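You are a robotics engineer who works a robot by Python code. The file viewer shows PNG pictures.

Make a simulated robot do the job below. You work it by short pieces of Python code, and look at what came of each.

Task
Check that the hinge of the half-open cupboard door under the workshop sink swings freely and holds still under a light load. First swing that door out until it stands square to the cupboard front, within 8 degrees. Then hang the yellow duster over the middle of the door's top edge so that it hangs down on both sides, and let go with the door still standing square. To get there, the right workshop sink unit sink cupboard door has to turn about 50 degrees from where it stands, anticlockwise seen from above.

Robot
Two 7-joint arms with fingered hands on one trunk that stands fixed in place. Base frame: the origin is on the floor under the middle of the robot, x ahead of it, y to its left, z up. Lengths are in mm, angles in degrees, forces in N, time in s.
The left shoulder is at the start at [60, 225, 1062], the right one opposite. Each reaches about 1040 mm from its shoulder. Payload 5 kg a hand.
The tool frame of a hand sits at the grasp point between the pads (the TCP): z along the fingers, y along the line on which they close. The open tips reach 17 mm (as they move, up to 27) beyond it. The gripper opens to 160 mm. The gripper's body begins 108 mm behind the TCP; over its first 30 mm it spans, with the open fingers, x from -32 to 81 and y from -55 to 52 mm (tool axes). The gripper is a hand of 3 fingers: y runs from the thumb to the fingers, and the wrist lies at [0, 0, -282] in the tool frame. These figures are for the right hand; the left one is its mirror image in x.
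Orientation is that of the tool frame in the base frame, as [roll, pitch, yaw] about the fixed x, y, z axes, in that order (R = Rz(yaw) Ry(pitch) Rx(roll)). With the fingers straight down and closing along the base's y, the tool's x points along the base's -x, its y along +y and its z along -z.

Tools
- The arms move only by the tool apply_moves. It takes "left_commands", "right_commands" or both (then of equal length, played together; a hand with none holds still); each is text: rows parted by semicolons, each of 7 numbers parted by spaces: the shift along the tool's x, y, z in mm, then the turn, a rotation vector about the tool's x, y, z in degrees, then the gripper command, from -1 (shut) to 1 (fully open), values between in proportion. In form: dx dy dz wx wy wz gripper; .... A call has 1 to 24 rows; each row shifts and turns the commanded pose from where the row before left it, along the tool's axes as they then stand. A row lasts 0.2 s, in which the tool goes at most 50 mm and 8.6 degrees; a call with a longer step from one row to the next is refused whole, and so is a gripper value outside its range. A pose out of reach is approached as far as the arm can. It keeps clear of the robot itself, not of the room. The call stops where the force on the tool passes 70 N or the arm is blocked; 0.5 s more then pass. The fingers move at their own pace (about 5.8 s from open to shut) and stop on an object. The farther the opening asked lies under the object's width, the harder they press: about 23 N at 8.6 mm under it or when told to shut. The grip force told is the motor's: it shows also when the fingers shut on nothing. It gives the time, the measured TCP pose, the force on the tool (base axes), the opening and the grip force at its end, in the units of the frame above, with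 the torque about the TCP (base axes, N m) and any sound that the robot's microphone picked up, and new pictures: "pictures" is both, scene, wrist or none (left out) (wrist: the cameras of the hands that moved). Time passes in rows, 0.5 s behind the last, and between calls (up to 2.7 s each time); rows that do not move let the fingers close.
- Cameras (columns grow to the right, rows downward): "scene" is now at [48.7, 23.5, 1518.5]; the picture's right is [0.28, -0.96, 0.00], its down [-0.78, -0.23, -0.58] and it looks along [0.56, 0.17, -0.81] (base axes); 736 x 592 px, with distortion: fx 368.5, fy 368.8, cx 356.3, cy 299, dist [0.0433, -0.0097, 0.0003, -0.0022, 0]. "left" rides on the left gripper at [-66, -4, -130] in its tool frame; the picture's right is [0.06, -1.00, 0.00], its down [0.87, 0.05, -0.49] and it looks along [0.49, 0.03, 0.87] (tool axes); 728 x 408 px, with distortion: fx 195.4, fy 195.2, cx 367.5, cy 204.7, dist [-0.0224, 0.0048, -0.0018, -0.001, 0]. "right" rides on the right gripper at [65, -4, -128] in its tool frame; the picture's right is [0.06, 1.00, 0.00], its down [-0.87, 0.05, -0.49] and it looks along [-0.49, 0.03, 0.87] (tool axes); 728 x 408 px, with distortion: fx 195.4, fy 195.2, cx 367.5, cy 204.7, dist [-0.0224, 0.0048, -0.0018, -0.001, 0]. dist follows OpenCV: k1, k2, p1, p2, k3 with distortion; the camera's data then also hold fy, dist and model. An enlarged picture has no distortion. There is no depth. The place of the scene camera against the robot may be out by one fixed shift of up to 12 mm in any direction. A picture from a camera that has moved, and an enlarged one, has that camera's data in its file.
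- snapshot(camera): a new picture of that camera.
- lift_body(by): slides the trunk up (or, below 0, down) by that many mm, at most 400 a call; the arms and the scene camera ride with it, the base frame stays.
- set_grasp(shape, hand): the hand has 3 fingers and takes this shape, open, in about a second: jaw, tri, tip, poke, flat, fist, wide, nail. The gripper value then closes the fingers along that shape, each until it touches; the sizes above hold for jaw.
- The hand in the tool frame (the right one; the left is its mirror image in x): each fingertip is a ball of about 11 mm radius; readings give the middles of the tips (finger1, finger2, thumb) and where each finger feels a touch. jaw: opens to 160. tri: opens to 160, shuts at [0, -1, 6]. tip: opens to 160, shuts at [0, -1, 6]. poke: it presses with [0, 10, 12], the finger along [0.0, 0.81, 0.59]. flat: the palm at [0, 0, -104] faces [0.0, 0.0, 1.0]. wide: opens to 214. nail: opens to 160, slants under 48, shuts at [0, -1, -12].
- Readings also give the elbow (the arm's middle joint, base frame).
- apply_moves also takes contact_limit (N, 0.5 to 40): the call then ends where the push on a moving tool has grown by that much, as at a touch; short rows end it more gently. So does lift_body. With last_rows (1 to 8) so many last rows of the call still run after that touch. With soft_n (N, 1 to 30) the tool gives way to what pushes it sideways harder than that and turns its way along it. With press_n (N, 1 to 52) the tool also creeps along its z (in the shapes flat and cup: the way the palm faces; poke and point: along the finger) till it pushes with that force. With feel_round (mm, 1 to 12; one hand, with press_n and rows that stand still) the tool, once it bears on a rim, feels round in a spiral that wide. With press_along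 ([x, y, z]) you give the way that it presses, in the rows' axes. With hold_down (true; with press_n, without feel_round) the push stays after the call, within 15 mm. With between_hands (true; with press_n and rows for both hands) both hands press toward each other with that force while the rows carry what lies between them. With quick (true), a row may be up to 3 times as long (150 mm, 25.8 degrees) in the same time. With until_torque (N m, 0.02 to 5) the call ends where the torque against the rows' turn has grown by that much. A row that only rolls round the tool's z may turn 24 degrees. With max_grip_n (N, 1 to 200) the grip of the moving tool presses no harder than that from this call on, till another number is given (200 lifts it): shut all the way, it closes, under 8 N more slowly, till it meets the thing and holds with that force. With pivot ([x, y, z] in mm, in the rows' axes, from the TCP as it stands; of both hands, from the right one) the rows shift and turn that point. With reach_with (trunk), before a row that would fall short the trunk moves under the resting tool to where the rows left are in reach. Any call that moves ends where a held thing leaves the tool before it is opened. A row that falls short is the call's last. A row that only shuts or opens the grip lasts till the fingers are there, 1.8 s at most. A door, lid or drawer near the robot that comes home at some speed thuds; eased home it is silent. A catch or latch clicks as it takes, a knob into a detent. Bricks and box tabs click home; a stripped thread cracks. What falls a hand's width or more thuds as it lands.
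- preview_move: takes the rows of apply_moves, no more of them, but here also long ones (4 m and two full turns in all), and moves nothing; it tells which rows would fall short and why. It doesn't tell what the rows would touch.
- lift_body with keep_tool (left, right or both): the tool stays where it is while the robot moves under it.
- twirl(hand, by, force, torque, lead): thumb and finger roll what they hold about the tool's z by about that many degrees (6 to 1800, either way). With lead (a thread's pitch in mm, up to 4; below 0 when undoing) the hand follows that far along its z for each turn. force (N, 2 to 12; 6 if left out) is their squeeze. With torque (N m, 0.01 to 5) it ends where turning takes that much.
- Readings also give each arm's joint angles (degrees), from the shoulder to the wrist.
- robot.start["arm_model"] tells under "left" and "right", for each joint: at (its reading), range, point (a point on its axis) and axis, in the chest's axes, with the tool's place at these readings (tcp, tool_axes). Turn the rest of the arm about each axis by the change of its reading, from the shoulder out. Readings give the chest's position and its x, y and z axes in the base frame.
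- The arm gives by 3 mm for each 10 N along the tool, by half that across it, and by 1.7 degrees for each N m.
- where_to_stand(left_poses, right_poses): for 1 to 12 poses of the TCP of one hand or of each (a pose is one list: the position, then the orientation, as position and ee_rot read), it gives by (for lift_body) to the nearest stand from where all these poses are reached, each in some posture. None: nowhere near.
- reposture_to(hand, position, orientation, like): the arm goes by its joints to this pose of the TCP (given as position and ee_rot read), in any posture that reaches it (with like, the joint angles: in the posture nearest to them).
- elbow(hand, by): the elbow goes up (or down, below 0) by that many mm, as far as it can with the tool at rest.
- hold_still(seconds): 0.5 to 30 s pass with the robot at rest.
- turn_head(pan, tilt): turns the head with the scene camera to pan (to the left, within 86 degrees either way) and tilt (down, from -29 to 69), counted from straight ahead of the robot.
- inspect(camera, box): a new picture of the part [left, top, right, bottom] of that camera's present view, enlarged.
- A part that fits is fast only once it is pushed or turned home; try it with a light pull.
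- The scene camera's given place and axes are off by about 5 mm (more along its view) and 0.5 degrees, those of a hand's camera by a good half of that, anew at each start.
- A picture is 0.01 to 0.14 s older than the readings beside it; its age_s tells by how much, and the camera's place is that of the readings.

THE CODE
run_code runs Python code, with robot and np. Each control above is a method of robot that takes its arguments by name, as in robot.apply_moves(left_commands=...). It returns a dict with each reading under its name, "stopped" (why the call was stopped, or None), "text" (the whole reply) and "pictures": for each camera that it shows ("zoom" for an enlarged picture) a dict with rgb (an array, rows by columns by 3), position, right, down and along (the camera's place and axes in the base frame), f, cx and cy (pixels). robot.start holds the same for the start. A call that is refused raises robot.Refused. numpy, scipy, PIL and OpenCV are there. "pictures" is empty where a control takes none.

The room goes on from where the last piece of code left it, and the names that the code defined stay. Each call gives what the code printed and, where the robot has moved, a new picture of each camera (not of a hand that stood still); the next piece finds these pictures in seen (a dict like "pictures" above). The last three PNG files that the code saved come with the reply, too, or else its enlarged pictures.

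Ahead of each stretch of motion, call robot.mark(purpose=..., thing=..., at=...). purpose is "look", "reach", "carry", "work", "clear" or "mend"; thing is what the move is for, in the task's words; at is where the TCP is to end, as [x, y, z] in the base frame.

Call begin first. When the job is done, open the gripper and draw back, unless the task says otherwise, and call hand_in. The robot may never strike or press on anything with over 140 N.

Request:
begin()

```text
The code runs in /workdir/runs/start0.
time: 0.0
left_position: [578.3, 393.8, 1120.3]
left_ee_rot: [180.0, 0.0, -180.0]
left_ft_force: [0.7, 0.7, 0.0]
left_moment: [0.0, 0.05, 0.02]
left_grip_width: 160.0
left_gripper_force: 0.1
left_shape: jaw
left_fingertips: [[-15.3, 91.6, 5.8], [15.1, 91.5, 5.8], [0.2, -92.2, 5.2]]
left_joint angles: [-2.3, 18.7, -9.4, 76.2, -47.9, 100.2, 54.2]
left_elbow: [224.5, 351.1, 1407.9]
right_position: [608.6, -53.4, 1175.9]
right_ee_rot: [179.8, 0.0, 179.9]
right_ft_force: [-0.1, 0.5, -0.3]
right_moment: [-0.02, 0.02, 0.03]
right_grip_width: 159.8
right_gripper_force: 0.0
right_shape: jaw
right_fingertips: [[15.3, 89.4, 7.2], [-14.9, 89.2, 6.4], [0.2, -91.8, 5.1]]
right_joint angles: [-26.7, 36.1, 3.4, 58.6, -58.7, 117.3, -99.8]
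right_elbow: [298.8, -212.7, 1388.0]
trunk travel left (down, up): [-450.0, 140.0]
chest position: [0.0, 0.7, 1061.3]
chest axes: [[1.0, -0.0002, -0.0001], [0.0002, 1.0, -0.0001], [0.0001, 0.0001, 1.0]]
head pan, tilt: [16.5, 54.2]
at 0 s; pictures: scene, right, left
```

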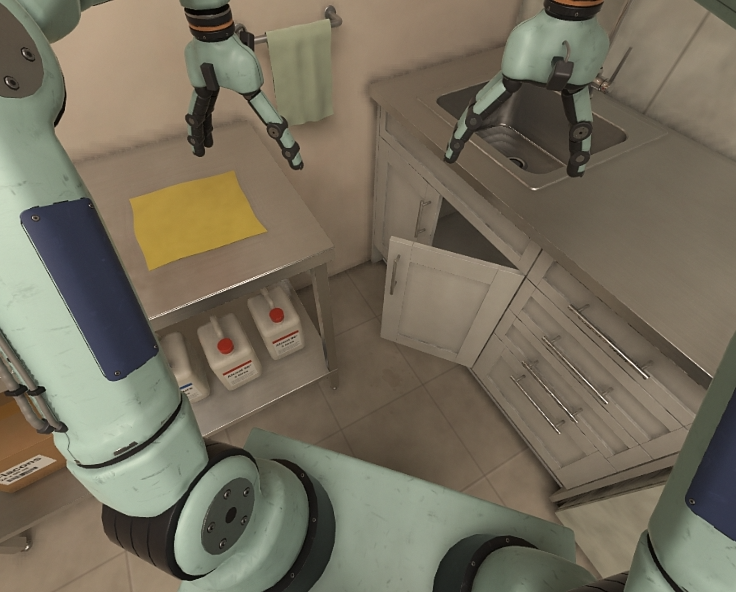

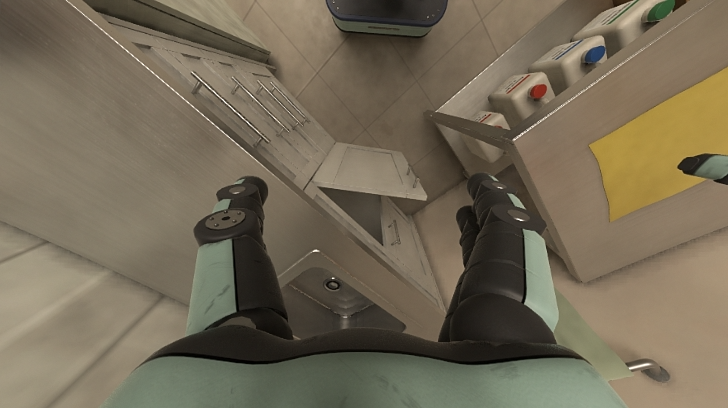

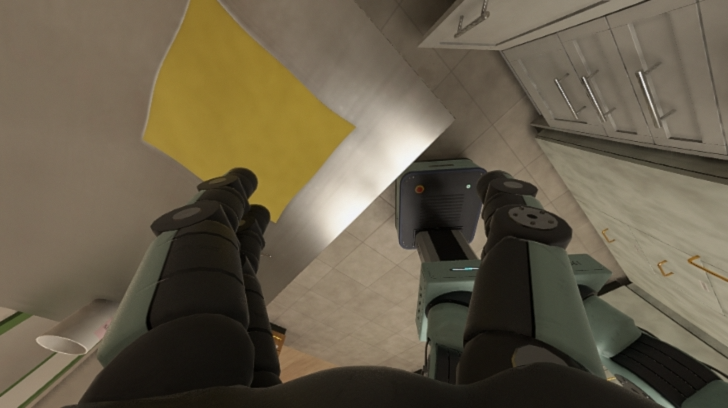

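```python
import json
from PIL import Image
S=robot.start
print(S.keys())
for k,p in S['pictures'].items():
    print(k,{a:(b if a!='rgb' else b.shape) for a,b in p.items()})
    Image.fromarray(p['rgb']).save(f'start_{k}.jpg',quality=95)
print(S['arm_model'])
z=robot.inspect(camera='scene',box=[350,170,570,390])
print(z['text'])
Z1=z['pictures']['zoom']
z=robot.inspect(camera='scene',box=[100,130,350,330])
Z2=z['pictures']['zoom']
z=robot.inspect(camera='right',box=[290,120,450,260])
Z3=z['pictures']['zoom']
print({a:(b if a!='rgb' else b.shape) for a,b in Z1.items()})
```

```text
dict_keys(['stopped', 'text', 'time', 'left_position', 'left_ee_rot', 'left_ft_force', 'left_moment', 'left_grip_width', 'left_gripper_force', 'left_shape', 'left_fingertips', 'left_joint angles', 'left_elbow', 'right_position', 'right_ee_rot', 'right_ft_force', 'right_moment', 'right_grip_width', 'right_gripper_force', 'right_shape', 'right_fingertips', 'right_joint angles', 'right_elbow', 'trunk travel left (down, up)', 'chest position', 'chest axes', 'head pan, tilt', 'pictures', 'arm_model'])
scene {'position': array([  48.7,   23.5, 1518.5]), 'right': array([ 2.840e-01, -9.588e-01,  1.000e-04]), 'down': array([-0.778 , -0.2305, -0.5845]), 'along': array([ 0.5604,  0.166 , -0.8114]), 'f': 368.5, 'cx': 356.3, 'cy': 299.0, 'fy': 368.8, 'dist': array([ 0.0433, -0.0097,  0.0003, -0.0022,  0.    ]), 'model': 'radial', 'age_s': 0.026, 'rgb': (592, 736, 3)}
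right {'position': array([ 543.3,  -57.2, 1303.4]), 'right': array([-6.000e-02,  9.982e-01,  8.000e-04]), 'down': array([0.8691, 0.0518, 0.4919]), 'along': array([ 0.4909,  0.0303, -0.8706]), 'f': 195.4, 'cx': 367.5, 'cy': 204.7, 'fy': 195.2, 'dist': array([-0.0224,  0.0048, -0.0018, -0.001 ,  0.    ]), 'model': 'radial', 'age_s': 0.052, 'rgb': (408, 728, 3)}
left {'position': array([ 646.2,  388.2, 1251.9]), 'right': array([-0.062 , -0.998 ,  0.0012]), 'down': array([-0.8686,  0.0545,  0.4926]), 'along': array([-0.4917,  0.0295, -0.8703]), 'f': 195.4, 'cx': 367.5, 'cy': 204.7, 'fy': 195.2, 'dist': array([-0.0224,  0.0048, -0.0018, -0.001 ,  0.    ]), 'model': 'radial', 'age_s': 0.037, 'rgb': (408, 728, 3)}
{'left': {'at': [-2.26, 18.74, -9.43, 76.16, -47.9, 100.19, 54.19], 'range': [[-129.0, 129.0], [-84.0, 118.0], [-147.0, 147.0], [2.0, 147.0], [-164.0, 164.0], [-164.0, 164.0], [-172.0, 172.0]], 'point': [[59.9, 166.2, -160.3], [59.9, 224.7, 0.1], [98.6, 262.4, 107.8], [225.4, 350.7, 345.9], [340.6, 372.1, 369.6], [578.4, 392.5, 341.4], [578.4, 392.5, 271.4]], 'axis': [[-0.0001, 0.3428, 0.9394], [0.0395, 0.9387, -0.3425], [-0.321, -0.3127, -0.894], [-0.1161, 0.9498, -0.2906], [-0.9895, -0.085, 0.1173], [-0.5066, 0.7024, 0.5001], [-0.0002, 0.0, 1.0]], 'slides': [False, False, False, False, False, False, False], 'tcp': [578.4, 392.5, 59.7], 'tool_axes': [[-1.0, 0.0002, -0.0002], [0.0002, 1.0, 0.0], [0.0002, 0.0, -1.0]]}, 'right': {'at': [-26.67, 36.06, 3.36, 58.57, -58.7, 117.25, -99.82], 'range': [[-129.0, 129.0], [-84.0, 118.0], [-147.0, 147.0], [2.0, 147.0], [-164.0, 164.0], [-164.0, 164.0], [-172.0, 172.0]], 'point': [[59.9, -166.3, -160.4], [59.9, -224.9, 0.1], [123.3, -228.4, 102.5], [298.2, -213.6, 325.6], [399.6, -171.3, 372.7], [608.0, -53.8, 395.2], [607.9, -53.7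, 325.2]], 'axis': [[0.0001, 0.343, -0.9394], [-0.4489, 0.8394, 0.3065], [0.5259, -0.0291, 0.8501], [-0.4904, 0.8062, 0.331], [0.8672, 0.489, 0.0938], [0.1493, 0.8537, -0.4989], [-0.0001, 0.0015, -1.0]], 'slides': [False, False, False, False, False, False, False], 'tcp': [607.9, -53.4, 113.5], 'tool_axes': [[-1.0, 0.002, 0.0001], [0.002, 1.0, 0.0015], [-0.0001, 0.0015, -1.0]]}}
2.69 times; it has an f, cx and cy of its own
{'position': array([  48.7,   23.5, 1518.5]), 'right': array([ 2.840e-01, -9.588e-01,  1.000e-04]), 'down': array([-0.778 , -0.2305, -0.5845]), 'along': array([ 0.5604,  0.166 , -0.8114]), 'f': 991.2, 'cx': 91.7, 'cy': 344.9, 'age_s': 0.026, 'rgb': (589, 736, 3)}
at 0 s; pictures: 002_zoom.png, 003_zoom.png, 004_zoom.png
```

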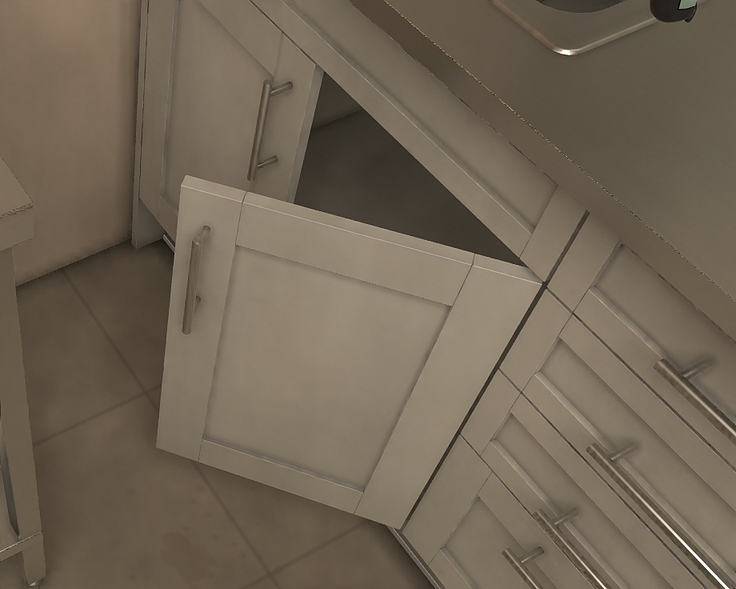

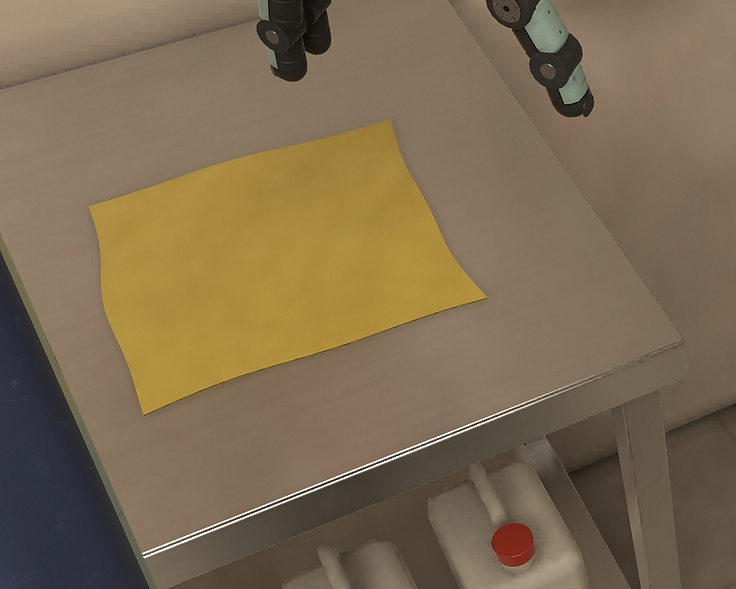

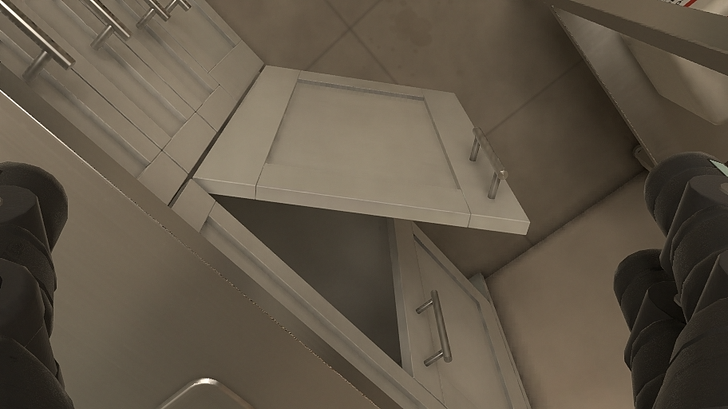

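```python
import cv2
from scipy.spatial.transform import Rotation as Rot
np.set_printoptions(precision=1,suppress=True)
def ray(p,u,v):
    fy=p.get('fy',p['f'])
    if 'dist' in p and p['dist'] is not None:
        K=np.array([[p['f'],0,p['cx']],[0,fy,p['cy']],[0,0,1]])
        x,y=cv2.undistortPoints(np.array([[[u,v]]],float),K,np.array(p['dist'],float))[0,0]
    else:
        x,y=(u-p['cx'])/p['f'],(v-p['cy'])/fy
    d=np.array(p['right'])*x+np.array(p['down'])*y+np.array(p['along'])
    return np.array(p['position'],float),d/np.linalg.norm(d)
def tri(*obs):
    A=np.zeros((3,3));b=np.zeros(3);rs=[]
    for p,u,v in obs:
        o,d=ray(p,u,v);M=np.eye(3)-np.outer(d,d);A+=M;b+=M@o;rs.append((o,M))
    X=np.linalg.solve(A,b)
    return X,[round(float(np.linalg.norm(M@(X-o))),1) for o,M in rs]
def onz(p,u,v,z):
    o,d=ray(p,u,v);return o+d*(z-o[2])/d[2]
def proj(p,X):
    X=np.array(X,float)-p['position'];c=np.array([X@p['right'],X@p['down'],X@p['along']])
    fy=p.get('fy',p['f'])
    K=np.array([[p['f'],0,p['cx']],[0,fy,p['cy']],[0,0,1]])
    d=np.array(p['dist'],float) if p.get('dist') is not None else np.zeros(5)
    return cv2.projectPoints(c[None],np.zeros(3),np.zeros(3),K,d)[0].ravel()
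P0=S['pictures']
print('door top free outer',tri((Z1,182,185),(Z3,530,222)))
print('door top free inner',tri((Z1,186,176),(Z3,526,234)))
print('door top hinge outer',tri((Z1,541,283),(Z3,194,178)))
print('door bot free outer',tri((Z1,157,447),(Z3,455,93)))
print('door bot hinge outer',tri((Z1,401,528),(Z3,265,66)))
print('stile joint1',tri((Z1,243,203),(Z3,470,213)))
print('stile joint2',tri((Z1,472,265),(Z3,257,185)))
print('handle top',tri((Z1,196,240),(Z3,503,174)))
print('handle bot',tri((Z1,187,332),(Z3,476,129)))
print('left handle top',tri((Z1,267,82),(Z3,448,360)))
print('left handle bot',tri((Z1,251,180),(Z3,434,291)))
z=robot.inspect(camera='left',box=[120,0,480,240]);Z4=z['pictures']['zoom']
z=robot.inspect(camera='right',box=[480,40,728,300]);Z5=z['pictures']['zoom']
z=robot.inspect(camera='left',box=[400,0,600,120]);Z6=z['pictures']['zoom']
```

```text
door top free outer (array([811.4, 148.7, 751.2]), [1.4, 1.4])
door top free inner (array([826.9, 147.8, 750.2]), [1.3, 1.3])
door top hinge outer (array([ 785.5, -222.8,  743.5]), [7.6, 7.6])
door bot free outer (array([812.7, 149.3, 187.8]), [5.3, 5.3])
door bot hinge outer (array([ 786.6, -225.7,  177.1]), [7.2, 7.2])
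stile joint1 (array([804.5,  80.9, 750.8]), [2.0, 2.0])
stile joint2 (array([ 786.5, -154.3,  748.7]), [6.8, 6.8])
handle top (array([773. , 120.7, 712.2]), [1.1, 1.1])
handle bot (array([773.3, 119.4, 546.5]), [3.2, 3.2])
left handle top (array([1028.2,   92.7,  731.7]), [0.2, 0.2])
left handle bot (array([1027.8,   92.2,  569.3]), [2.1, 2.1])
at 0 s; pictures: 005_zoom.png, 006_zoom.png, 007_zoom.png
```

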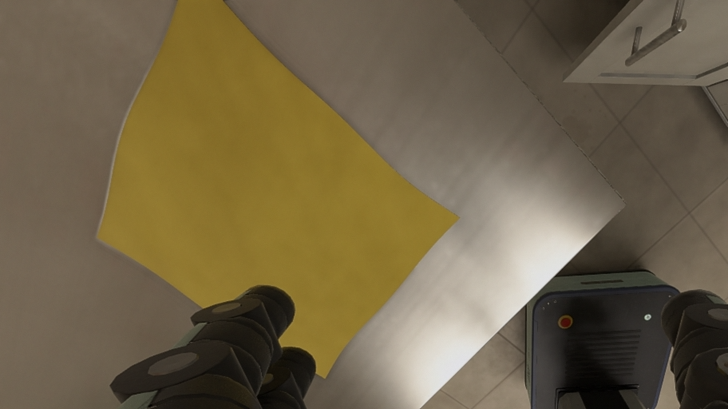

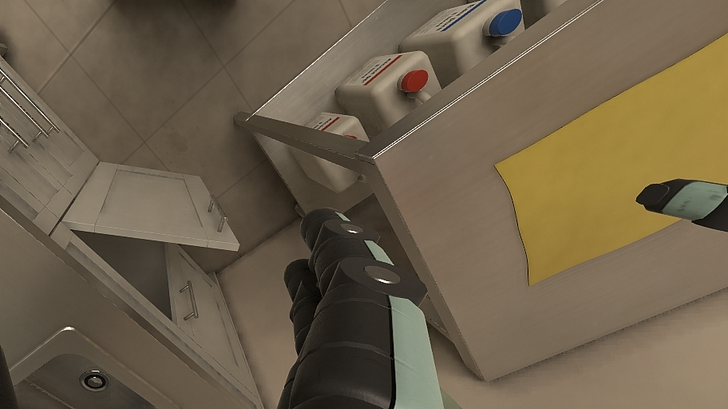

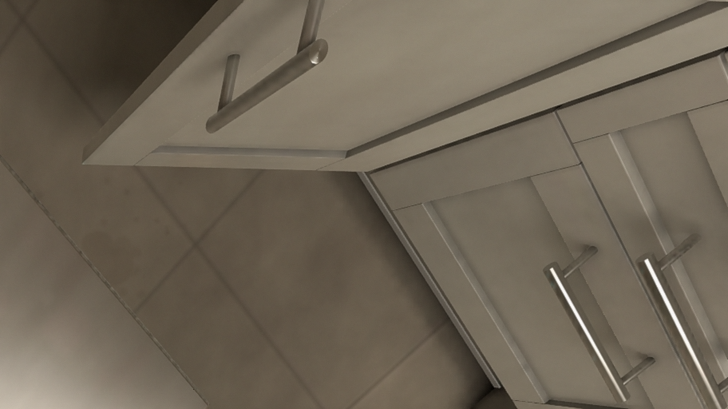

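```python
print('table corner',tri((Z2,683,340),(Z5,372,157),(Z4,625,205)))
print('d near right',tri((Z2,487,297),(Z5,495,165),(Z4,459,217)))
print('d far right',tri((Z2,390,120),(Z5,530,287)))
print('d far left',tri((Z2,89,206),(Z4,97,237)))
print('d near left',tri((Z2,144,414),(Z4,325,378)))
print('handle top',tri((Z1,196,240),(Z3,503,174),(Z6,319,52)))
print('handle bot',tri((Z1,187,332),(Z3,476,129),(Z6,211,126)))
print('door bot free outer',tri((Z1,157,447),(Z3,455,93),(Z6,83,163)))
print('door bot hinge outer',tri((Z1,401,528),(Z3,265,66),(Z6,366,172)))
z=robot.inspect(camera='scene',box=[370,220,470,320]);Z7=z['pictures']['zoom']
z=robot.inspect(camera='scene',box=[460,230,680,450]);Z8=z['pictures']['zoom']
z=robot.inspect(camera='right',box=[170,50,350,200]);Z9=z['pictures']['zoom']
```

```text
table corner (array([603.1, 242.1, 899.3]), [2.3, 1.7, 3.1])
d near right (array([602.8, 408. , 900.8]), [2.2, 1.9, 3.6])
d far right (array([789.9, 587.8, 901.7]), [1.7, 1.7])
d far left (array([605.2, 777.3, 907.3]), [1.8, 1.8])
d near left (array([418.8, 597.9, 905. ]), [2.6, 2.6])
handle top (array([779.1, 123.6, 702.2]), [3.2, 2.1, 1.6])
handle bot (array([779.2, 122.8, 533.5]), [5.5, 2.8, 2.9])
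door bot free outer (array([818.3, 153. , 172.2]), [7.4, 4.4, 3.2])
door bot hinge outer (array([ 788.3, -225.7,  167.6]), [9.1, 5.9, 4.5])
at 0 s; pictures: 008_zoom.png, 009_zoom.png, 010_zoom.png
```

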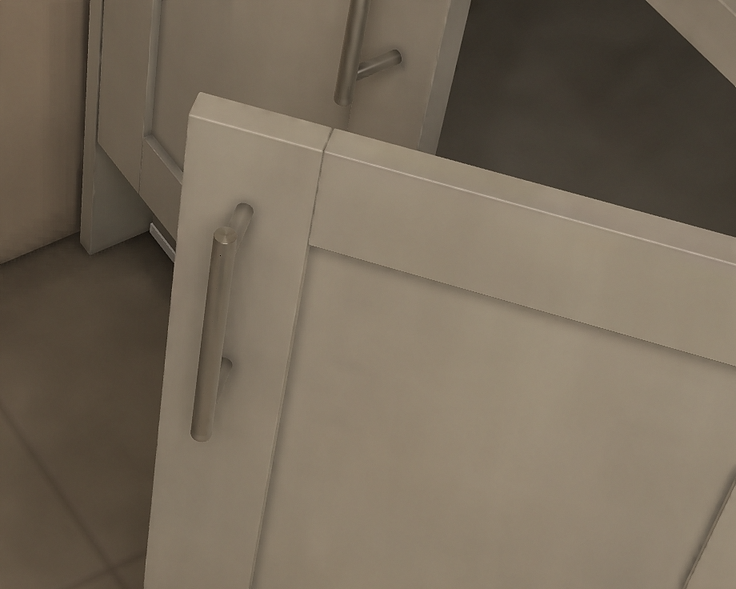

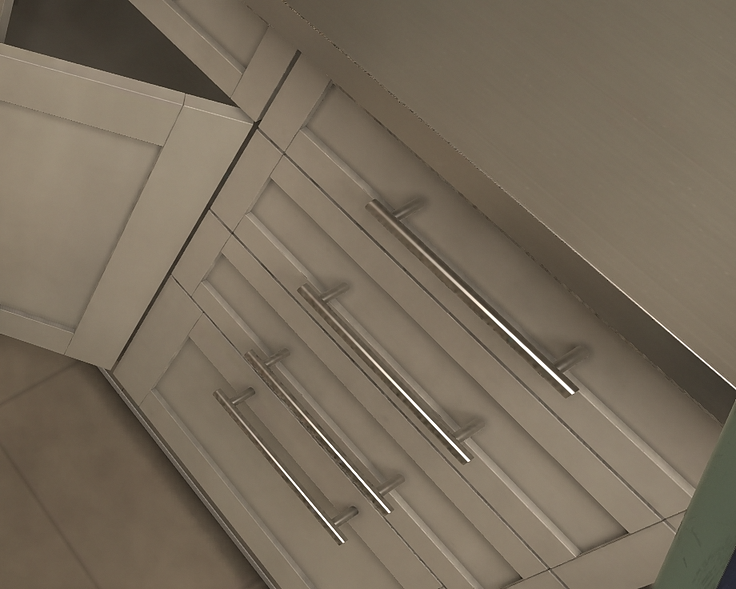

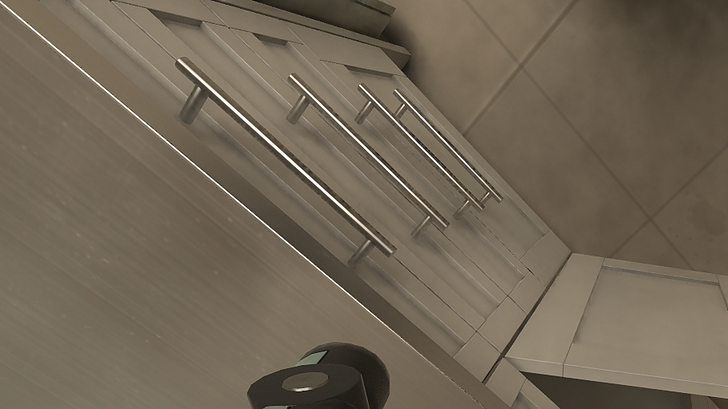

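```python
from scipy.optimize import least_squares
obs={
 'dtfo':[('s',Z7,190,114),('r',Z3,530,222)],
 'dtfi':[('s',Z7,200,92),('r',Z3,526,234)],
 'dtho':[('s',Z8,253,123),('r',Z9,505,357)],
 'dbfo':[('s',Z1,157,447),('r',Z3,455,93),('l',Z6,83,163)],
 'dbho':[('s',Z8,110,370),('r',Z9,572,253),('l',Z6,366,172)],
 'sj1':[('s',Z7,325,151),('r',Z3,470,213)],
 'sj2':[('s',Z8,183,106),('r',Z9,564,364)],
 'ht':[('s',Z7,225,235),('r',Z3,503,174),('l',Z6,319,52)],
 'hb':[('s',Z7,201,433),('r',Z3,476,130),('l',Z6,212,125)],
 'lht':[('s',Z1,267,82),('r',Z3,448,360)],
 'lhb':[('s',Z1,251,178),('r',Z3,434,292)],
 'tc':[('s',Z2,683,340),('r',Z5,372,157),('l',Z4,625,205)],
 'dnr':[('s',Z2,487,297),('r',Z5,495,165),('l',Z4,459,217)],
 'dfr':[('s',Z2,390,120),('r',Z5,530,287)],
 'dfl':[('s',Z2,89,206),('l',Z4,97,237)],
 'dnl':[('s',Z2,144,414),('l',Z4,325,378)],
 'h1a':[('s',Z8,371,204),('r',Z9,391,251)],
 'h1b':[('s',Z8,573,392),('r',Z9,181,62)],
 'h2a':[('s',Z8,302,288),('r',Z9,444,226)],
 'h2b':[('s',Z8,467,460),('r',Z9,291,76)],
 'h3a':[('s',Z8,249,353),('r',Z9,480,208),('l',Z6,647,258)],
 'h3b':[('s',Z8,387,513),('r',Z9,361,85)],
 'h4a':[('s',Z8,218,391),('r',Z9,500,200),('l',Z6,551,267)],
 'h4b':[('s',Z8,342,543),('r',Z9,396,90),('l',Z6,625,399)],
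}
def adj(p,c):
    R=Rot.from_rotvec(np.radians(c[3:6])).as_matrix()
    q=dict(p);q['position']=p['position']+c[:3]
    for k in('right','down','along'):q[k]=R@p[k]
    return q
names=list(obs)
X0=np.array([tri(*[(p,u,v) for _,p,u,v in obs[n]])[0] for n in names])
def res(x):
    C={'s':x[0:6],'r':x[6:12],'l':x[12:18]};X=dict(zip(names,x[18:].reshape(-1,3)));r=[]
    for n in names:
        for c,p,u,v in obs[n]:
            e=proj(adj(p,C[c]),X[n])-[u,v]
            r+=list(e/1.5)
    r+=list(C['s'][:3]/6)+list(C['s'][3:]/0.35)
    for c in 'rl': r+=list(C[c][:3]/2)+list(C[c][3:]/0.25)
    for a,b in[('dtfo','dbfo'),('dtho','dbho'),('ht','hb'),('lht','lhb')]: r+=list((X[a]-X[b])[:2]/0.7)
    for a,b in[('dtfo','dtho'),('dtfo','dtfi'),('dtfo','sj1'),('dtfo','sj2'),('ht','lht'),('hb','lhb'),('h1a','h1b'),('h2a','h2b'),('h3a','h3b'),('h4a','h4b'),('dnr','dfr'),('dnr','dfl'),('dnr','dnl')]: r.append((X[a]-X[b])[2]/0.7)
    for s in 'ab':
        for i in '234': r+=list((X['h1'+s]-X['h'+i+s])[:2]/1.0)
    return np.array(r)
sol=least_squares(res,np.r_[np.zeros(18),X0.ravel()],loss='soft_l1')
np.set_printoptions(precision=2,suppress=True)
print(sol.cost,sol.x[:18].reshape(3,6))
CC={'s':sol.x[0:6],'r':sol.x[6:12],'l':sol.x[12:18]}
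X=dict(zip(names,sol.x[18:].reshape(-1,3)))
np.set_printoptions(precision=1,suppress=True)
for n in names: print(n,X[n],[np.round(proj(adj(p,CC[c]),X[n])-[u,v],1).tolist() for c,p,u,v in obs[n]])
ang=lambda d:np.degrees(np.arctan2(d[1],d[0]))
print('front',[ang(X['h%sa'%i]-X['h%sb'%i]) for i in '1234'])
print('door',ang(X['dtfo']-X['dtho']),np.linalg.norm(X['dtfo']-X['dtho']))
```

```text
14.380197086704666 [[ 5.14  2.07 -1.7   0.22  0.32  0.26]
 [-1.18 -0.34  8.57 -0.13 -0.01  0.05]
 [ 0.61  0.12 -3.76  0.3  -0.26 -0.05]]
dtfo [824.1 158.6 732.1] [[0.1, -0.2], [-0.1, -0.1]]
dtfi [840.3 157.4 732.1] [[-0.0, 0.1], [-0.0, 0.3]]
dtho [ 793.2 -224.3  732.1] [[-0.5, 0.0], [-0.5, -0.3]]
dbfo [824.2 158.5 153.7] [[-0.6, -0.3], [-0.5, 0.2], [0.0, 0.6]]
dbho [ 793.2 -224.3  147.3] [[-0.3, 1.0], [1.0, -0.4], [0.5, -1.2]]
sj1 [818.   88.6 732.1] [[0.1, 0.4], [0.3, 0.7]]
sj2 [ 797.4 -154.7  732. ] [[-0.6, -0.9], [-0.9, -0.8]]
ht [782.6 127.7 696.1] [[0.3, -0.1], [0.0, 0.7], [-0.5, 0.0]]
hb [782.7 127.8 528. ] [[-0.1, 0.4], [0.6, -0.2], [0.7, -0.0]]
lht [1064.   103.7  696.1] [[0.8, 0.1], [0.6, -0.2]]
lhb [1064.   103.7  528. ] [[-0.0, 0.3], [0.4, 0.7]]
tc [603.8 247.4 898. ] [[0.2, 0.7], [1.3, 0.3], [0.2, -0.5]]
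dnr [602.8 412.4 900.3] [[-0.1, -0.2], [-0.4, -0.4], [-0.2, 0.1]]
dfr [789.8 595.9 900.2] [[0.1, -0.7], [-0.1, -1.1]]
dfl [607.  787.8 900.3] [[-0.1, -0.1], [0.1, -0.1]]
dnl [419.3 603.4 900.3] [[-0.1, -0.0], [0.2, -0.2]]
h1a [ 660.9 -302.3  805. ] [[-0.1, -0.3], [-0.8, 0.5]]
h1b [ 520.8 -442.4  805.1] [[-2.5, 0.1], [-0.5, -0.7]]
h2a [ 660.9 -302.3  659.1] [[0.7, -0.4], [0.8, -0.4]]
h2b [ 520.8 -442.4  659.2] [[0.2, 0.2], [0.3, 0.2]]
h3a [ 661.  -302.6  513.4] [[0.5, 0.2], [0.7, 0.7], [-0.8, 0.1]]
h3b [ 520.5 -441.9  513.2] [[1.0, -0.7], [-0.4, 0.2]]
h4a [ 661.2 -302.2  409.2] [[-0.6, 0.9], [0.1, -0.2], [0.7, 0.0]]
h4b [ 520.7 -442.3  409.2] [[0.9, -0.8], [-0.6, 0.1], [-1.0, -0.0]]
front [np.float64(44.99785020958031), np.float64(44.99882351801378), np.float64(44.73916125011872), np.float64(44.92335736183384)]
door 85.3836469442848 384.1165812325521
at 0 s; pictures: none, as the robot has not moved
```

```python
from scipy.spatial.transform import Slerp
from scipy.interpolate import CubicSpline, PchipInterpolator
last=dict(S)
def pose(h,r=None):
    r=r or last
    return np.array(r[h+'_position'],float),Rot.from_euler('xyz',r[h+'_ee_rot'],degrees=True)
def G(w): return float(np.clip(w/80-1,-1,1))
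def rows(p,R,poses,gs):
    out=[]
    if np.isscalar(gs): gs=[gs]*len(poses)
    for (q,Q),g in zip(poses,gs):
        d=R.inv().apply(np.array(q)-p);w=(R.inv()*Q).as_rotvec(degrees=True)
        out.append(' '.join('%.3f'%v for v in [*d,*w,g]));p,R=np.array(q,float),Q
    return '; '.join(out)
def ease(n,a=0.3):
    t=(np.arange(n)+0.5)/n;v=np.minimum(1,np.minimum(t/a,(1-t)/a));s=np.cumsum(v);return s/s[-1]
def bez(pts,s):
    P=np.array(pts,float)
    tt=np.linspace(0,1,400);C=[]
    for t in tt:
        Q=P.copy()
        while len(Q)>1:Q=Q[:-1]*(1-t)+Q[1:]*t
        C.append(Q[0])
    C=np.array(C);L=np.r_[0,np.cumsum(np.linalg.norm(np.diff(C,axis=0),axis=1))]
    if L[-1]<1e-6: return np.repeat(C[:1],len(s),0)
    return np.stack([np.interp(s*L[-1],L,C[:,i]) for i in range(3)],1)
def path(pts,R0,R1,n,a=0.3):
    s=np.clip(ease(n,a),0,1);sl=Slerp([0,1],Rot.concatenate([R0,R1]))
    return [(q,sl(t)) for q,t in zip(bez(pts,s),s)]
def show(r,h):
    print('stopped',r['stopped'],'t',r.get('time'))
    for k in r:
        if k.startswith(h) or k in('chest position',) or 'sound' in k: print(' ',k,r[k])
def go(**k):
    global last
    r=robot.apply_moves(**k);last.update(r);print(r['text']);return r
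Rz=lambda a:Rot.from_euler('z',a,degrees=True)
DOWN=Rot.from_matrix(np.diag([-1.,1,-1]))
def Rh(yaw,pitch): return Rz(yaw)*Rot.from_euler('y',-(90-pitch),degrees=True)*DOWN
H=np.array([794,-224,0.]);BAR=np.array([782,127,615.])
for pitch in(20,30,40):
    Rg=Rh(2,pitch);zt=Rg.apply([0,0,1])
    pre=BAR-80*zt
    p,R=pose('right')
    ps=[(pre,Rg),(BAR,Rg)]+[(H+Rz(a).apply(BAR-H),Rz(a)*Rg) for a in(12,25,37,50)]
    r=robot.preview_move(right_commands=rows(p,R,ps,G(60)))
    print(pitch,zt,r['text'])
print(r.keys())
```

```text
20 [ 0.9  0.  -0.3] every row is in reach
right fingertips at the last pose, as now bent (base frame): [[447.0, 48.0, 597.0], [453.0, 56.0, 626.0], [592.0, -61.0, 612.0]]
30 [ 0.9  0.  -0.5] every row is in reach
right fingertips at the last pose, as now bent (base frame): [[445.0, 46.0, 597.0], [454.0, 58.0, 623.0], [592.0, -62.0, 612.0]]
40 [ 0.8  0.  -0.6] every row is in reach
right fingertips at the last pose, as now bent (base frame): [[443.0, 44.0, 598.0], [455.0, 59.0, 621.0], [592.0, -62.0, 611.0]]
dict_keys(['stopped', 'text', 'every row is in reach', 'right fingertips at the last pose, as now bent (base frame)', 'pictures'])
at 0 s; pictures: scene
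```

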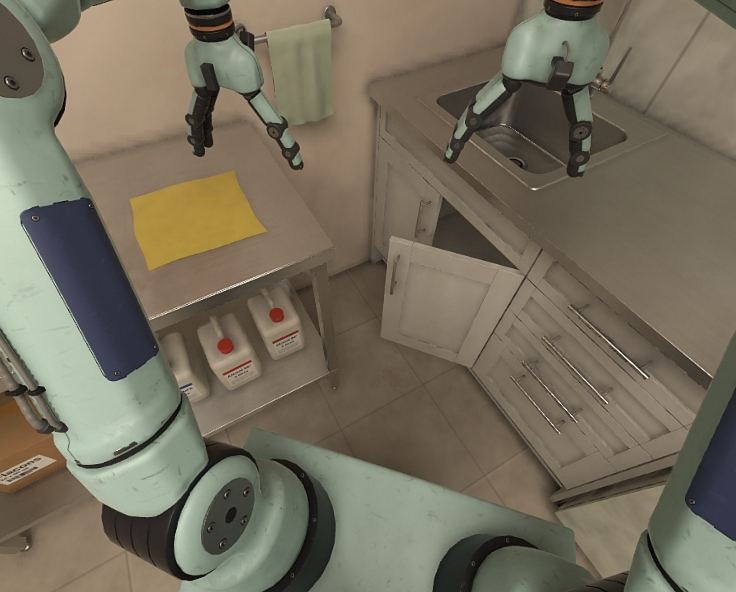

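```python
Rg=Rh(-1,25);zt=Rg.apply([0,0,1]);pre=BAR-70*zt
p,R=pose('right')
ps=path([p,[615,0,900],pre-110*zt,pre],R,Rg,19,0.25)
cmd=rows(p,R,ps,G(64))
pv=robot.preview_move(right_commands=cmd);print(pv['text'])
print(max(np.linalg.norm(ps[i+1][0]-ps[i][0]) for i in range(len(ps)-1)))
for q,Q in ps[::3]: print(q,q-282*Q.apply([0,0,1]))
if 'every row is in reach' in pv['text']:
    robot.mark(purpose='reach',thing='cupboard door handle',at=BAR.tolist())
    r=go(right_commands=cmd)
```

```text
every row is in reach
right fingertips at the last pose, as now bent (base frame): [[720.0, 217.0, 626.0], [733.0, 217.0, 654.0], [721.0, 35.0, 641.0]]
41.49161367245929
[ 608.7  -52.6 1171.6] [ 606.3  -53.5 1453.6]
[ 610.2  -38.4 1107.7] [ 572.6  -38.9 1387.1]
[614.1  -4.6 990.2] [ 512.6   -4.1 1253.3]
[622.3  37.8 873.5] [ 461.5   39.5 1105.2]
[641.7  85.5 760.3] [430.6  88.5 947.4]
[687.3 123.6 667.5] [441.5 127.7 805.5]
[718.6 128.1 644.6] [463.  132.6 763.8]
time: 4.5
left_position: [578.4, 394.0, 1120.1]
left_ee_rot: [180.0, 0.0, -180.0]
left_ft_force: [-0.5, -0.5, -0.5]
left_moment: [0.02, 0.0, -0.02]
left_grip_width: 160.0
left_gripper_force: 0.2
left_shape: jaw
left_fingertips: [[-15.3, 91.6, 5.8], [15.1, 91.5, 5.8], [0.2, -92.2, 5.2]]
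left_joint angles: [-2.3, 18.8, -9.4, 76.0, -48.0, 100.4, 54.1]
left_elbow: [227.9, 353.0, 1406.3]
right_position: [717.5, 127.0, 643.2]
right_ee_rot: [-179.7, 64.8, 179.2]
right_ft_force: [0.2, -0.7, 0.4]
right_moment: [0.03, -0.04, -0.01]
right_grip_width: 63.9
right_gripper_force: 0.0
right_shape: jaw
right_fingertips: [[14.6, 41.7, 6.1], [-14.8, 41.7, 5.7], [-0.4, -44.3, 4.1]]
right_joint angles: [-44.5, 94.3, -17.6, 83.7, -145.3, 60.5, 62.1]
right_elbow: [351.7, 53.4, 1090.5]
right joints allow a turn about the tool's z of: [130.0, -140.0]
trunk travel left (down, up): [-450.0, 140.0]
chest position: [1.9, 0.5, 1060.6]
chest axes: [[1.0, 0.0, -0.0001], [0.0, 1.0, -0.0001], [0.0001, 0.0001, 1.0]]
head pan, tilt: [16.5, 54.2]
at 4 s; pictures: scene, right
```

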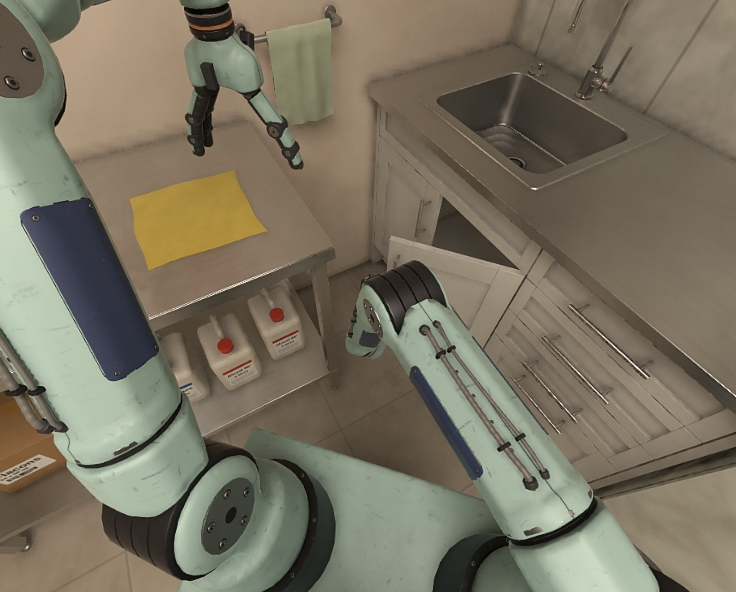

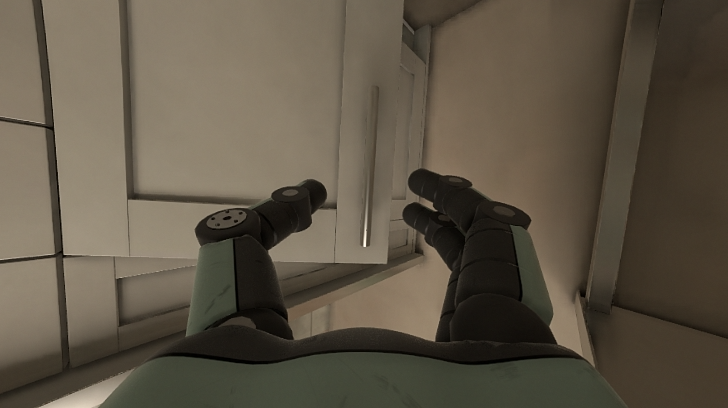

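```python
z=robot.inspect(camera='right',box=[280,70,440,280]);Z10=z['pictures']['zoom']
z=robot.inspect(camera='right',box=[30,180,200,290]);Z11=z['pictures']['zoom']
for n in('ht','hb','dtfo','sj1'):print(n,proj(Z10,X[n]))
for n in('dtho','sj2'):print(n,proj(Z11,X[n]))
print(Z10['position'])
```

```text
ht [375.6 338.4]
hb [394.   26.6]
dtfo [417.8 375.8]
sj1 [313.3 373.8]
dtho [153.3 274.9]
sj2 [396.4 282. ]
[575.  124.1 637.4]
at 4 s; pictures: 018_zoom.png, 019_zoom.png
```

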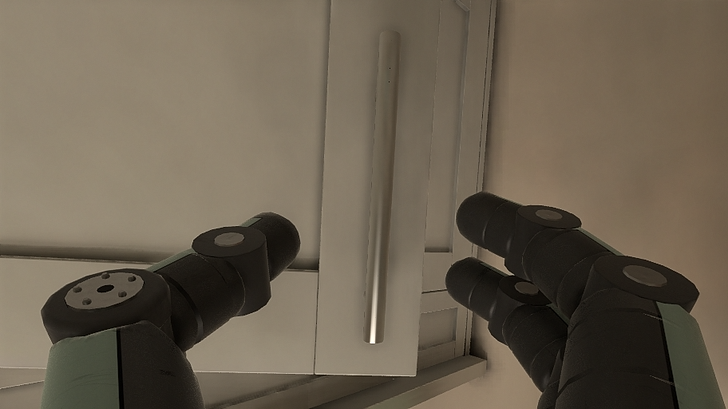

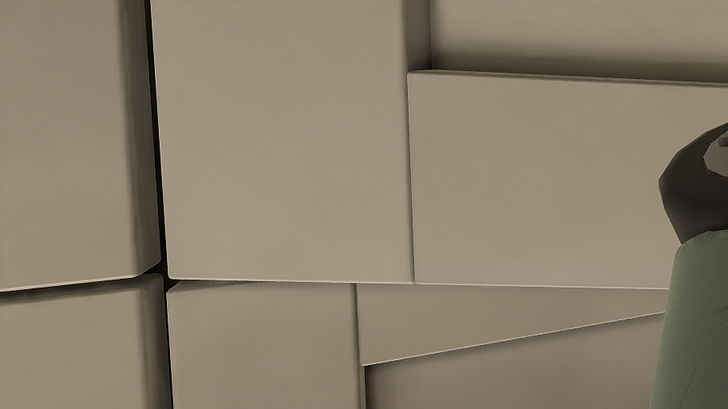

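```python
obs['ht'].append(('r',Z10,373.5,342));obs['hb'].append(('r',Z10,390,34))
obs['dtfo'].append(('r',Z10,416,377));obs['sj1'].append(('r',Z10,314,375))
obs['dtho'].append(('r',Z11,168,279));obs['sj2'].append(('r',Z11,415,284))
def adj(p,c):
    M=np.stack([p['right'],p['down'],p['along']],1)
    R=Rot.from_rotvec(M@np.radians(c[3:6])).as_matrix()
    q=dict(p);q['position']=p['position']+M@c[:3]
    for k in('right','down','along'):q[k]=R@p[k]
    return q
sol=least_squares(res,np.r_[np.zeros(18),np.array([X[n] for n in names]).ravel()],loss='soft_l1')
print(sol.cost,np.round(sol.x[:18].reshape(3,6),2).tolist())
CC={'s':sol.x[0:6],'r':sol.x[6:12],'l':sol.x[12:18]}
X=dict(zip(names,sol.x[18:].reshape(-1,3)))
for n in names: print(n,X[n],[np.round(proj(adj(p,CC[c]),X[n])-[u,v],1).tolist() for c,p,u,v in obs[n]])
print('front',[ang(X['h%sa'%i]-X['h%sb'%i]) for i in '1234'])
print('door',ang(X['dtfo']-X['dtho']),np.linalg.norm(X['dtfo']-X['dtho']))
```

```text
16.71251555036232 [[-1.62, -1.99, 7.28, -0.28, -0.35, 0.04], [0.91, -0.41, -7.34, 0.05, -0.15, -0.01], [1.19, -1.31, 5.69, 0.18, -0.32, 0.02]]
dtfo [819.5 157.7 732.8] [[0.0, -0.1], [-0.0, -0.2], [-0.2, 0.2]]
dtfi [835.7 156.5 732.9] [[-0.0, 0.1], [0.0, 0.3]]
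dtho [ 787.3 -223.1  733. ] [[-0.3, 0.7], [-0.8, -0.9], [0.2, 0.0]]
dbfo [819.5 157.6 157.2] [[-0.6, -0.3], [-0.6, 0.3], [-0.2, 0.3]]
dbho [ 787.3 -223.1  152.1] [[-0.1, 1.1], [0.9, -0.4], [0.5, -1.0]]
sj1 [813.4  88.3 732.8] [[-0.3, 0.2], [0.4, 0.8], [-0.7, -0.0]]
sj2 [ 793.2 -153.4  732.8] [[-0.9, -1.5], [-0.6, -0.1], [-0.2, -0.0]]
ht [778.  127.  697.5] [[0.6, -0.5], [0.1, 0.7], [0.0, 0.4], [0.2, -0.6]]
hb [778.2 126.9 529.4] [[0.3, 1.0], [0.3, -0.2], [0.7, 0.1], [1.3, 0.4]]
lht [1057.6  102.7  697.4] [[0.9, -0.1], [0.7, -0.1]]
lhb [1057.6  102.6  529.4] [[-0.0, 0.6], [0.4, 0.5]]
tc [600.9 246.5 897.8] [[0.2, 0.7], [1.2, 0.3], [0.3, -0.5]]
dnr [600.3 410.9 899.8] [[-0.2, -0.2], [-0.5, -0.4], [-0.1, 0.0]]
dfr [786.6 593.  899.8] [[0.1, -0.7], [0.0, -1.1]]
dfl [605.2 784.4 899.8] [[-0.2, -0.2], [0.2, -0.1]]
dnl [418.1 601.3 899.9] [[-0.2, -0.0], [0.4, -0.4]]
h1a [ 656.2 -300.1  805.8] [[-0.1, -0.2], [-1.0, 0.4]]
h1b [ 516.7 -439.1  805.9] [[-2.8, 0.2], [-0.6, -0.8]]
h2a [ 656.2 -300.1  660.8] [[0.6, -0.4], [0.8, -0.4]]
h2b [ 516.7 -439.2  660.9] [[0.0, 0.2], [0.2, 0.2]]
h3a [ 656.3 -300.5  516.1] [[0.5, 0.1], [0.6, 0.7], [-0.9, 0.1]]
h3b [ 516.3 -438.6  515.9] [[0.9, -0.8], [-0.5, 0.2]]
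h4a [ 656.4 -300.   412.7] [[-0.6, 0.7], [-0.0, -0.2], [0.6, -0.0]]
h4b [ 516.5 -439.1  412.7] [[0.9, -1.0], [-0.7, 0.1], [-1.3, -0.2]]
front [np.float64(44.89833210362488), np.float64(44.90489127143734), np.float64(44.62675569832204), np.float64(44.82392173652979)]
door 85.16408756478864 382.2106084743496
at 4 s; pictures: none, as the robot has not moved
```

```python
H=np.array([788,-223,0.]);GR=np.array([783,127.5,615.])
p,R=pose('right')
ps=path([p,GR],R,Rh(-2,25),6,0.4)
r=go(right_commands=rows(p,R,ps+[ps[-1]]*2,[G(w) for w in(60,54,48,42,36,30)]+[-1,-1]),max_grip_n=14)
```

```text
time: 8.3
left_position: [578.4, 393.9, 1120.1]
left_ee_rot: [180.0, 0.0, -180.0]
left_ft_force: [-0.1, -1.0, -0.5]
left_mean force: [-0.05, 0.33, 0.02]
left_moment: [-0.02, -0.01, -0.01]
left_grip_width: 160.0
left_gripper_force: 0.1
left_shape: jaw
left_fingertips: [[-15.3, 91.6, 5.8], [15.1, 91.5, 5.8], [0.2, -92.2, 5.2]]
left_joint angles: [-2.3, 18.8, -9.4, 76.0, -48.0, 100.4, 54.1]
left_elbow: [227.9, 353.0, 1406.3]
right_position: [783.9, 126.3, 615.4]
right_ee_rot: [-179.9, 65.5, 178.2]
right_ft_force: [-0.1, 0.2, 0.0]
right_mean force: [-0.1, 0.15, -0.04]
right_moment: [0.04, -0.05, -0.02]
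right_grip_width: 0.0
right_gripper_force: 9.9
right_shape: jaw
right_fingertips: [[14.8, 8.9, 5.9], [-15.1, 5.0, 4.5], [0.5, -6.9, 2.8]]
right_touch: [[16.7, 5.0, -1.0], [-15.9, 1.1, 10.9], [-0.8, -2.2, -4.5]]
right_joint angles: [-37.8, 100.8, -18.2, 66.2, -140.9, 53.7, 55.2]
right_elbow: [372.3, 26.4, 1038.1]
right joints allow a turn about the tool's z of: [140.0, -260.0]
trunk travel left (down, up): [-450.0, 140.0]
chest position: [1.9, 0.6, 1060.6]
chest axes: [[1.0, 0.0, -0.0001], [0.0, 1.0, -0.0001], [0.0001, 0.0001, 1.0]]
head pan, tilt: [16.5, 54.2]
at 8 s; pictures: scene, right
```

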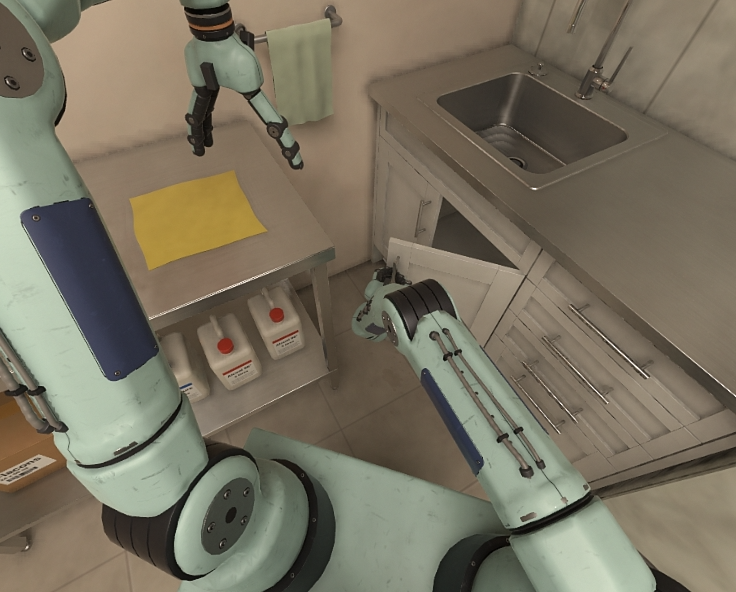

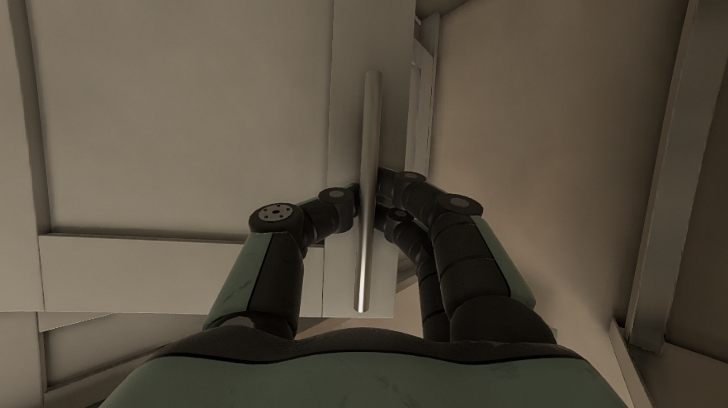

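```python
z=robot.inspect(camera='right',box=[260,50,480,330]);Z12=z['pictures']['zoom']
A0=ang(X['dtfo']-X['dtho'])
def doorpt(n,a): return H+Rz(a-A0).apply(X[n]-H)
for a in(85.2,86,87,88):
    print(a,[proj(adj(Z12,CC['r']),doorpt(n,a)) for n in('ht','hb','dtfo')],proj(adj(seen['scene'],CC['s']),doorpt('dtfo',a)))
p,R=pose('right')
s=ease(18,0.3)
ps=[(H+Rz(49*t).apply(p-H),Rz(44*t)*R) for t in s]
print(robot.preview_move(right_commands=rows(p,R,ps,-1))['text'],ps[-1][0])
```

```text
85.2 [array([350.3, 366.4]), array([368.5,  41.4]), array([394. , 382.2])] [389.8 239.3]
86 [array([349.6, 371.9]), array([368.3,  35.6]), array([395.4, 387.3])] [389.2 240.5]
87 [array([348.4, 379.2]), array([367.9,  27.6]), array([397.2, 394. ])] [388.5 242. ]
88 [array([346.9, 387.2]), array([367.2,  18.9]), array([398.9, 401.2])] [387.9 243.6]
right hand would fall short: row 8, 9, 10, 11, 12, 13, 14, 15, 16, 17 (row 8: joint 5 at its end (1 is at the shoulder); short by 22.0 mm and 3.0 degrees; another posture of the arm reaches the last pose; with reach_with the robot looks for a place from which the rows are in reach)
right fingertips at the last pose, as now bent (base frame): [[515.0, 10.0, 601.0], [526.0, 16.0, 628.0], [528.0, 1.0, 615.0]] [521.7   3.1 615.4]
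at 8 s; pictures: scene, 022_zoom.png
```

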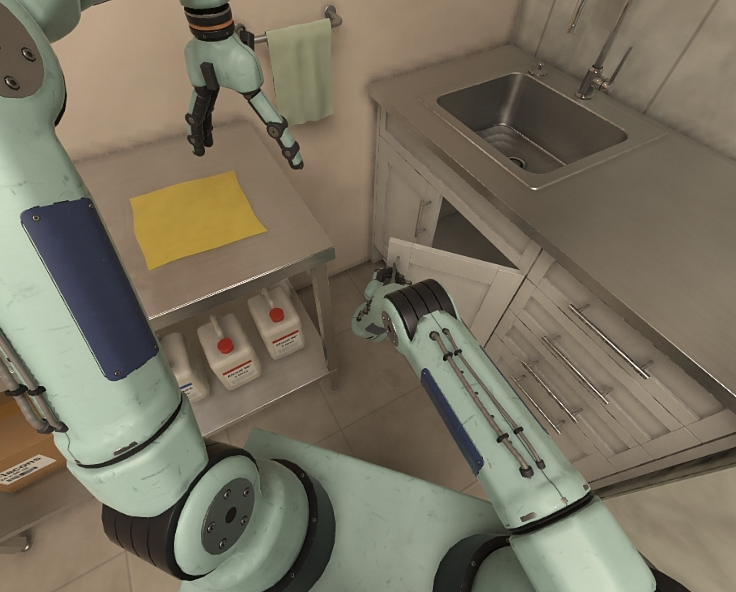

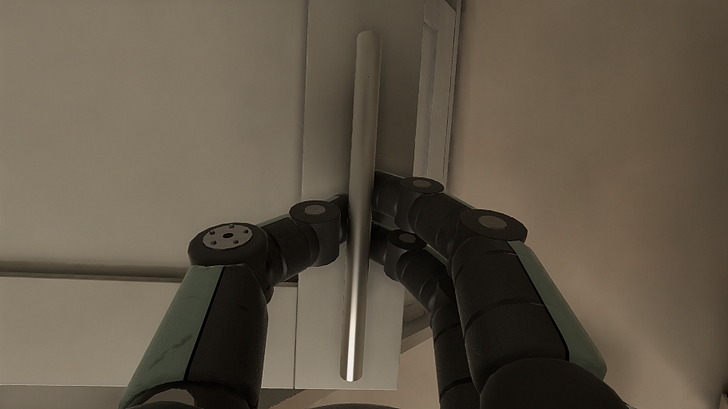

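```python
def arc(dyaw,dp=0,ex=1,tot=48.7,n=18):
    s=ease(n,0.3)
    return [(H+Rz(tot*t).apply(p-H),Rz(dyaw*t**ex)*R*Rot.from_euler('y',dp*t,degrees=True)) for t in s]
for dy,dp,ex in[(44,0,2),(35,0,1),(35,0,2),(30,0,1),(25,0,1),(20,0,1),(15,0,1),(40,-10,1),(40,10,1),(30,-10,1),(40,-20,1)]:
    t=robot.preview_move(right_commands=rows(p,R,arc(dy,dp,ex),-1))['text'].split('\n')[0]
    print(dy,dp,ex,t[:170])
AM=S['arm_model']
def fk(h,q,chest=None):
    m=AM[h];chest=np.array(last['chest position']) if chest is None else chest
    Rm=Rot.identity();t=np.zeros(3);pts=[]
    for i in range(7):
        pt=np.array(m['point'][i]);ax=np.array(m['axis'][i]);ax/=np.linalg.norm(ax)
        pts.append(Rm.apply(pt)+t+chest)
        Ri=Rot.from_rotvec(ax*np.radians(q[i]-m['at'][i]))
        t=Rm.apply(pt-Ri.apply(pt))+t;Rm=Rm*Ri
    return Rm.apply(m['tcp'])+t+chest,Rm*Rot.from_matrix(np.array(m['tool_axes']).T),np.array(pts)
a,b,c=fk('right',last['right_joint angles']);print(a,b.as_euler('xyz',degrees=True),c)
```

```text
44 0 2 right hand would fall short: row 11, 12, 13, 14, 15, 16, 17 (row 11: joint 5 at its end (1 is at the shoulder); short by 24.0 mm and 4.0 degrees; another posture of the a
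35 0 1 right hand would fall short: row 9, 10, 11, 12, 13, 14, 15, 16, 17 (row 9: joint 5 at its end (1 is at the shoulder); short by 20.0 mm and 2.0 degrees; another posture of
35 0 2 right hand would fall short: row 11, 12, 13, 14, 15, 16, 17 (row 11: the arm would meet the other arm; short by 6.0 mm and 1.0 degrees; another posture of the arm reaches
30 0 1 right hand would fall short: row 10, 11, 12, 13, 14, 15, 16, 17 (row 10: joint 5 at its end (1 is at the shoulder); short by 24.0 mm and 2.0 degrees; another posture of t
25 0 1 right hand would fall short: row 11, 12, 13, 14, 15, 16, 17 (row 11: the arm would meet the other arm; short by 22.0 mm and 2.0 degrees; another posture of the arm reache
20 0 1 right hand would fall short: row 12, 13, 14, 15, 16, 17 (row 12: the arm would meet the other arm; short by 10.0 mm and 1.0 degrees; another posture of the arm reaches th
15 0 1 right hand would fall short: row 14, 15, 16, 17 (row 14: the arm would meet the other arm; short by 8.0 mm and 0.0 degrees; another posture of the arm reaches the last po
40 -10 1 right hand would fall short: row 9, 10, 11, 12, 13, 14, 15, 16, 17 (row 9: the arm would meet the other arm; short by 15.0 mm and 2.0 degrees; another posture of the arm 
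40 10 1 right hand would fall short: row 7, 8, 9, 10, 11, 12, 13, 14, 15, 16, 18 (row 7: joint 5 at its end (1 is at the shoulder); short by 4.0 mm and 1.0 degrees; another postu
30 -10 1 right hand would fall short: row 11, 12, 13, 14, 15, 16, 17 (row 11: the arm would meet the other arm; short by 18.0 mm and 2.0 degrees; another posture of the arm reache
40 -20 1 right hand would fall short: row 10, 11, 12, 13, 14, 15, 16, 17 (row 10: joint 2, 5 at its end (1 is at the shoulder); short by 12.0 mm and 2.0 degrees; another posture o
[785.8 127.3 615.6] [-180.    65.5  178.1] [[  61.8 -165.7  900.2]
 [  61.8 -224.3 1060.7]
 [ 155.3 -148.4 1064.3]
 [ 375.5   28.1 1034.1]
 [ 443.1   78.   949. ]
 [ 529.6  135.9  732.4]
 [ 593.3  133.8  703.5]]
at 8 s; pictures: scene
```

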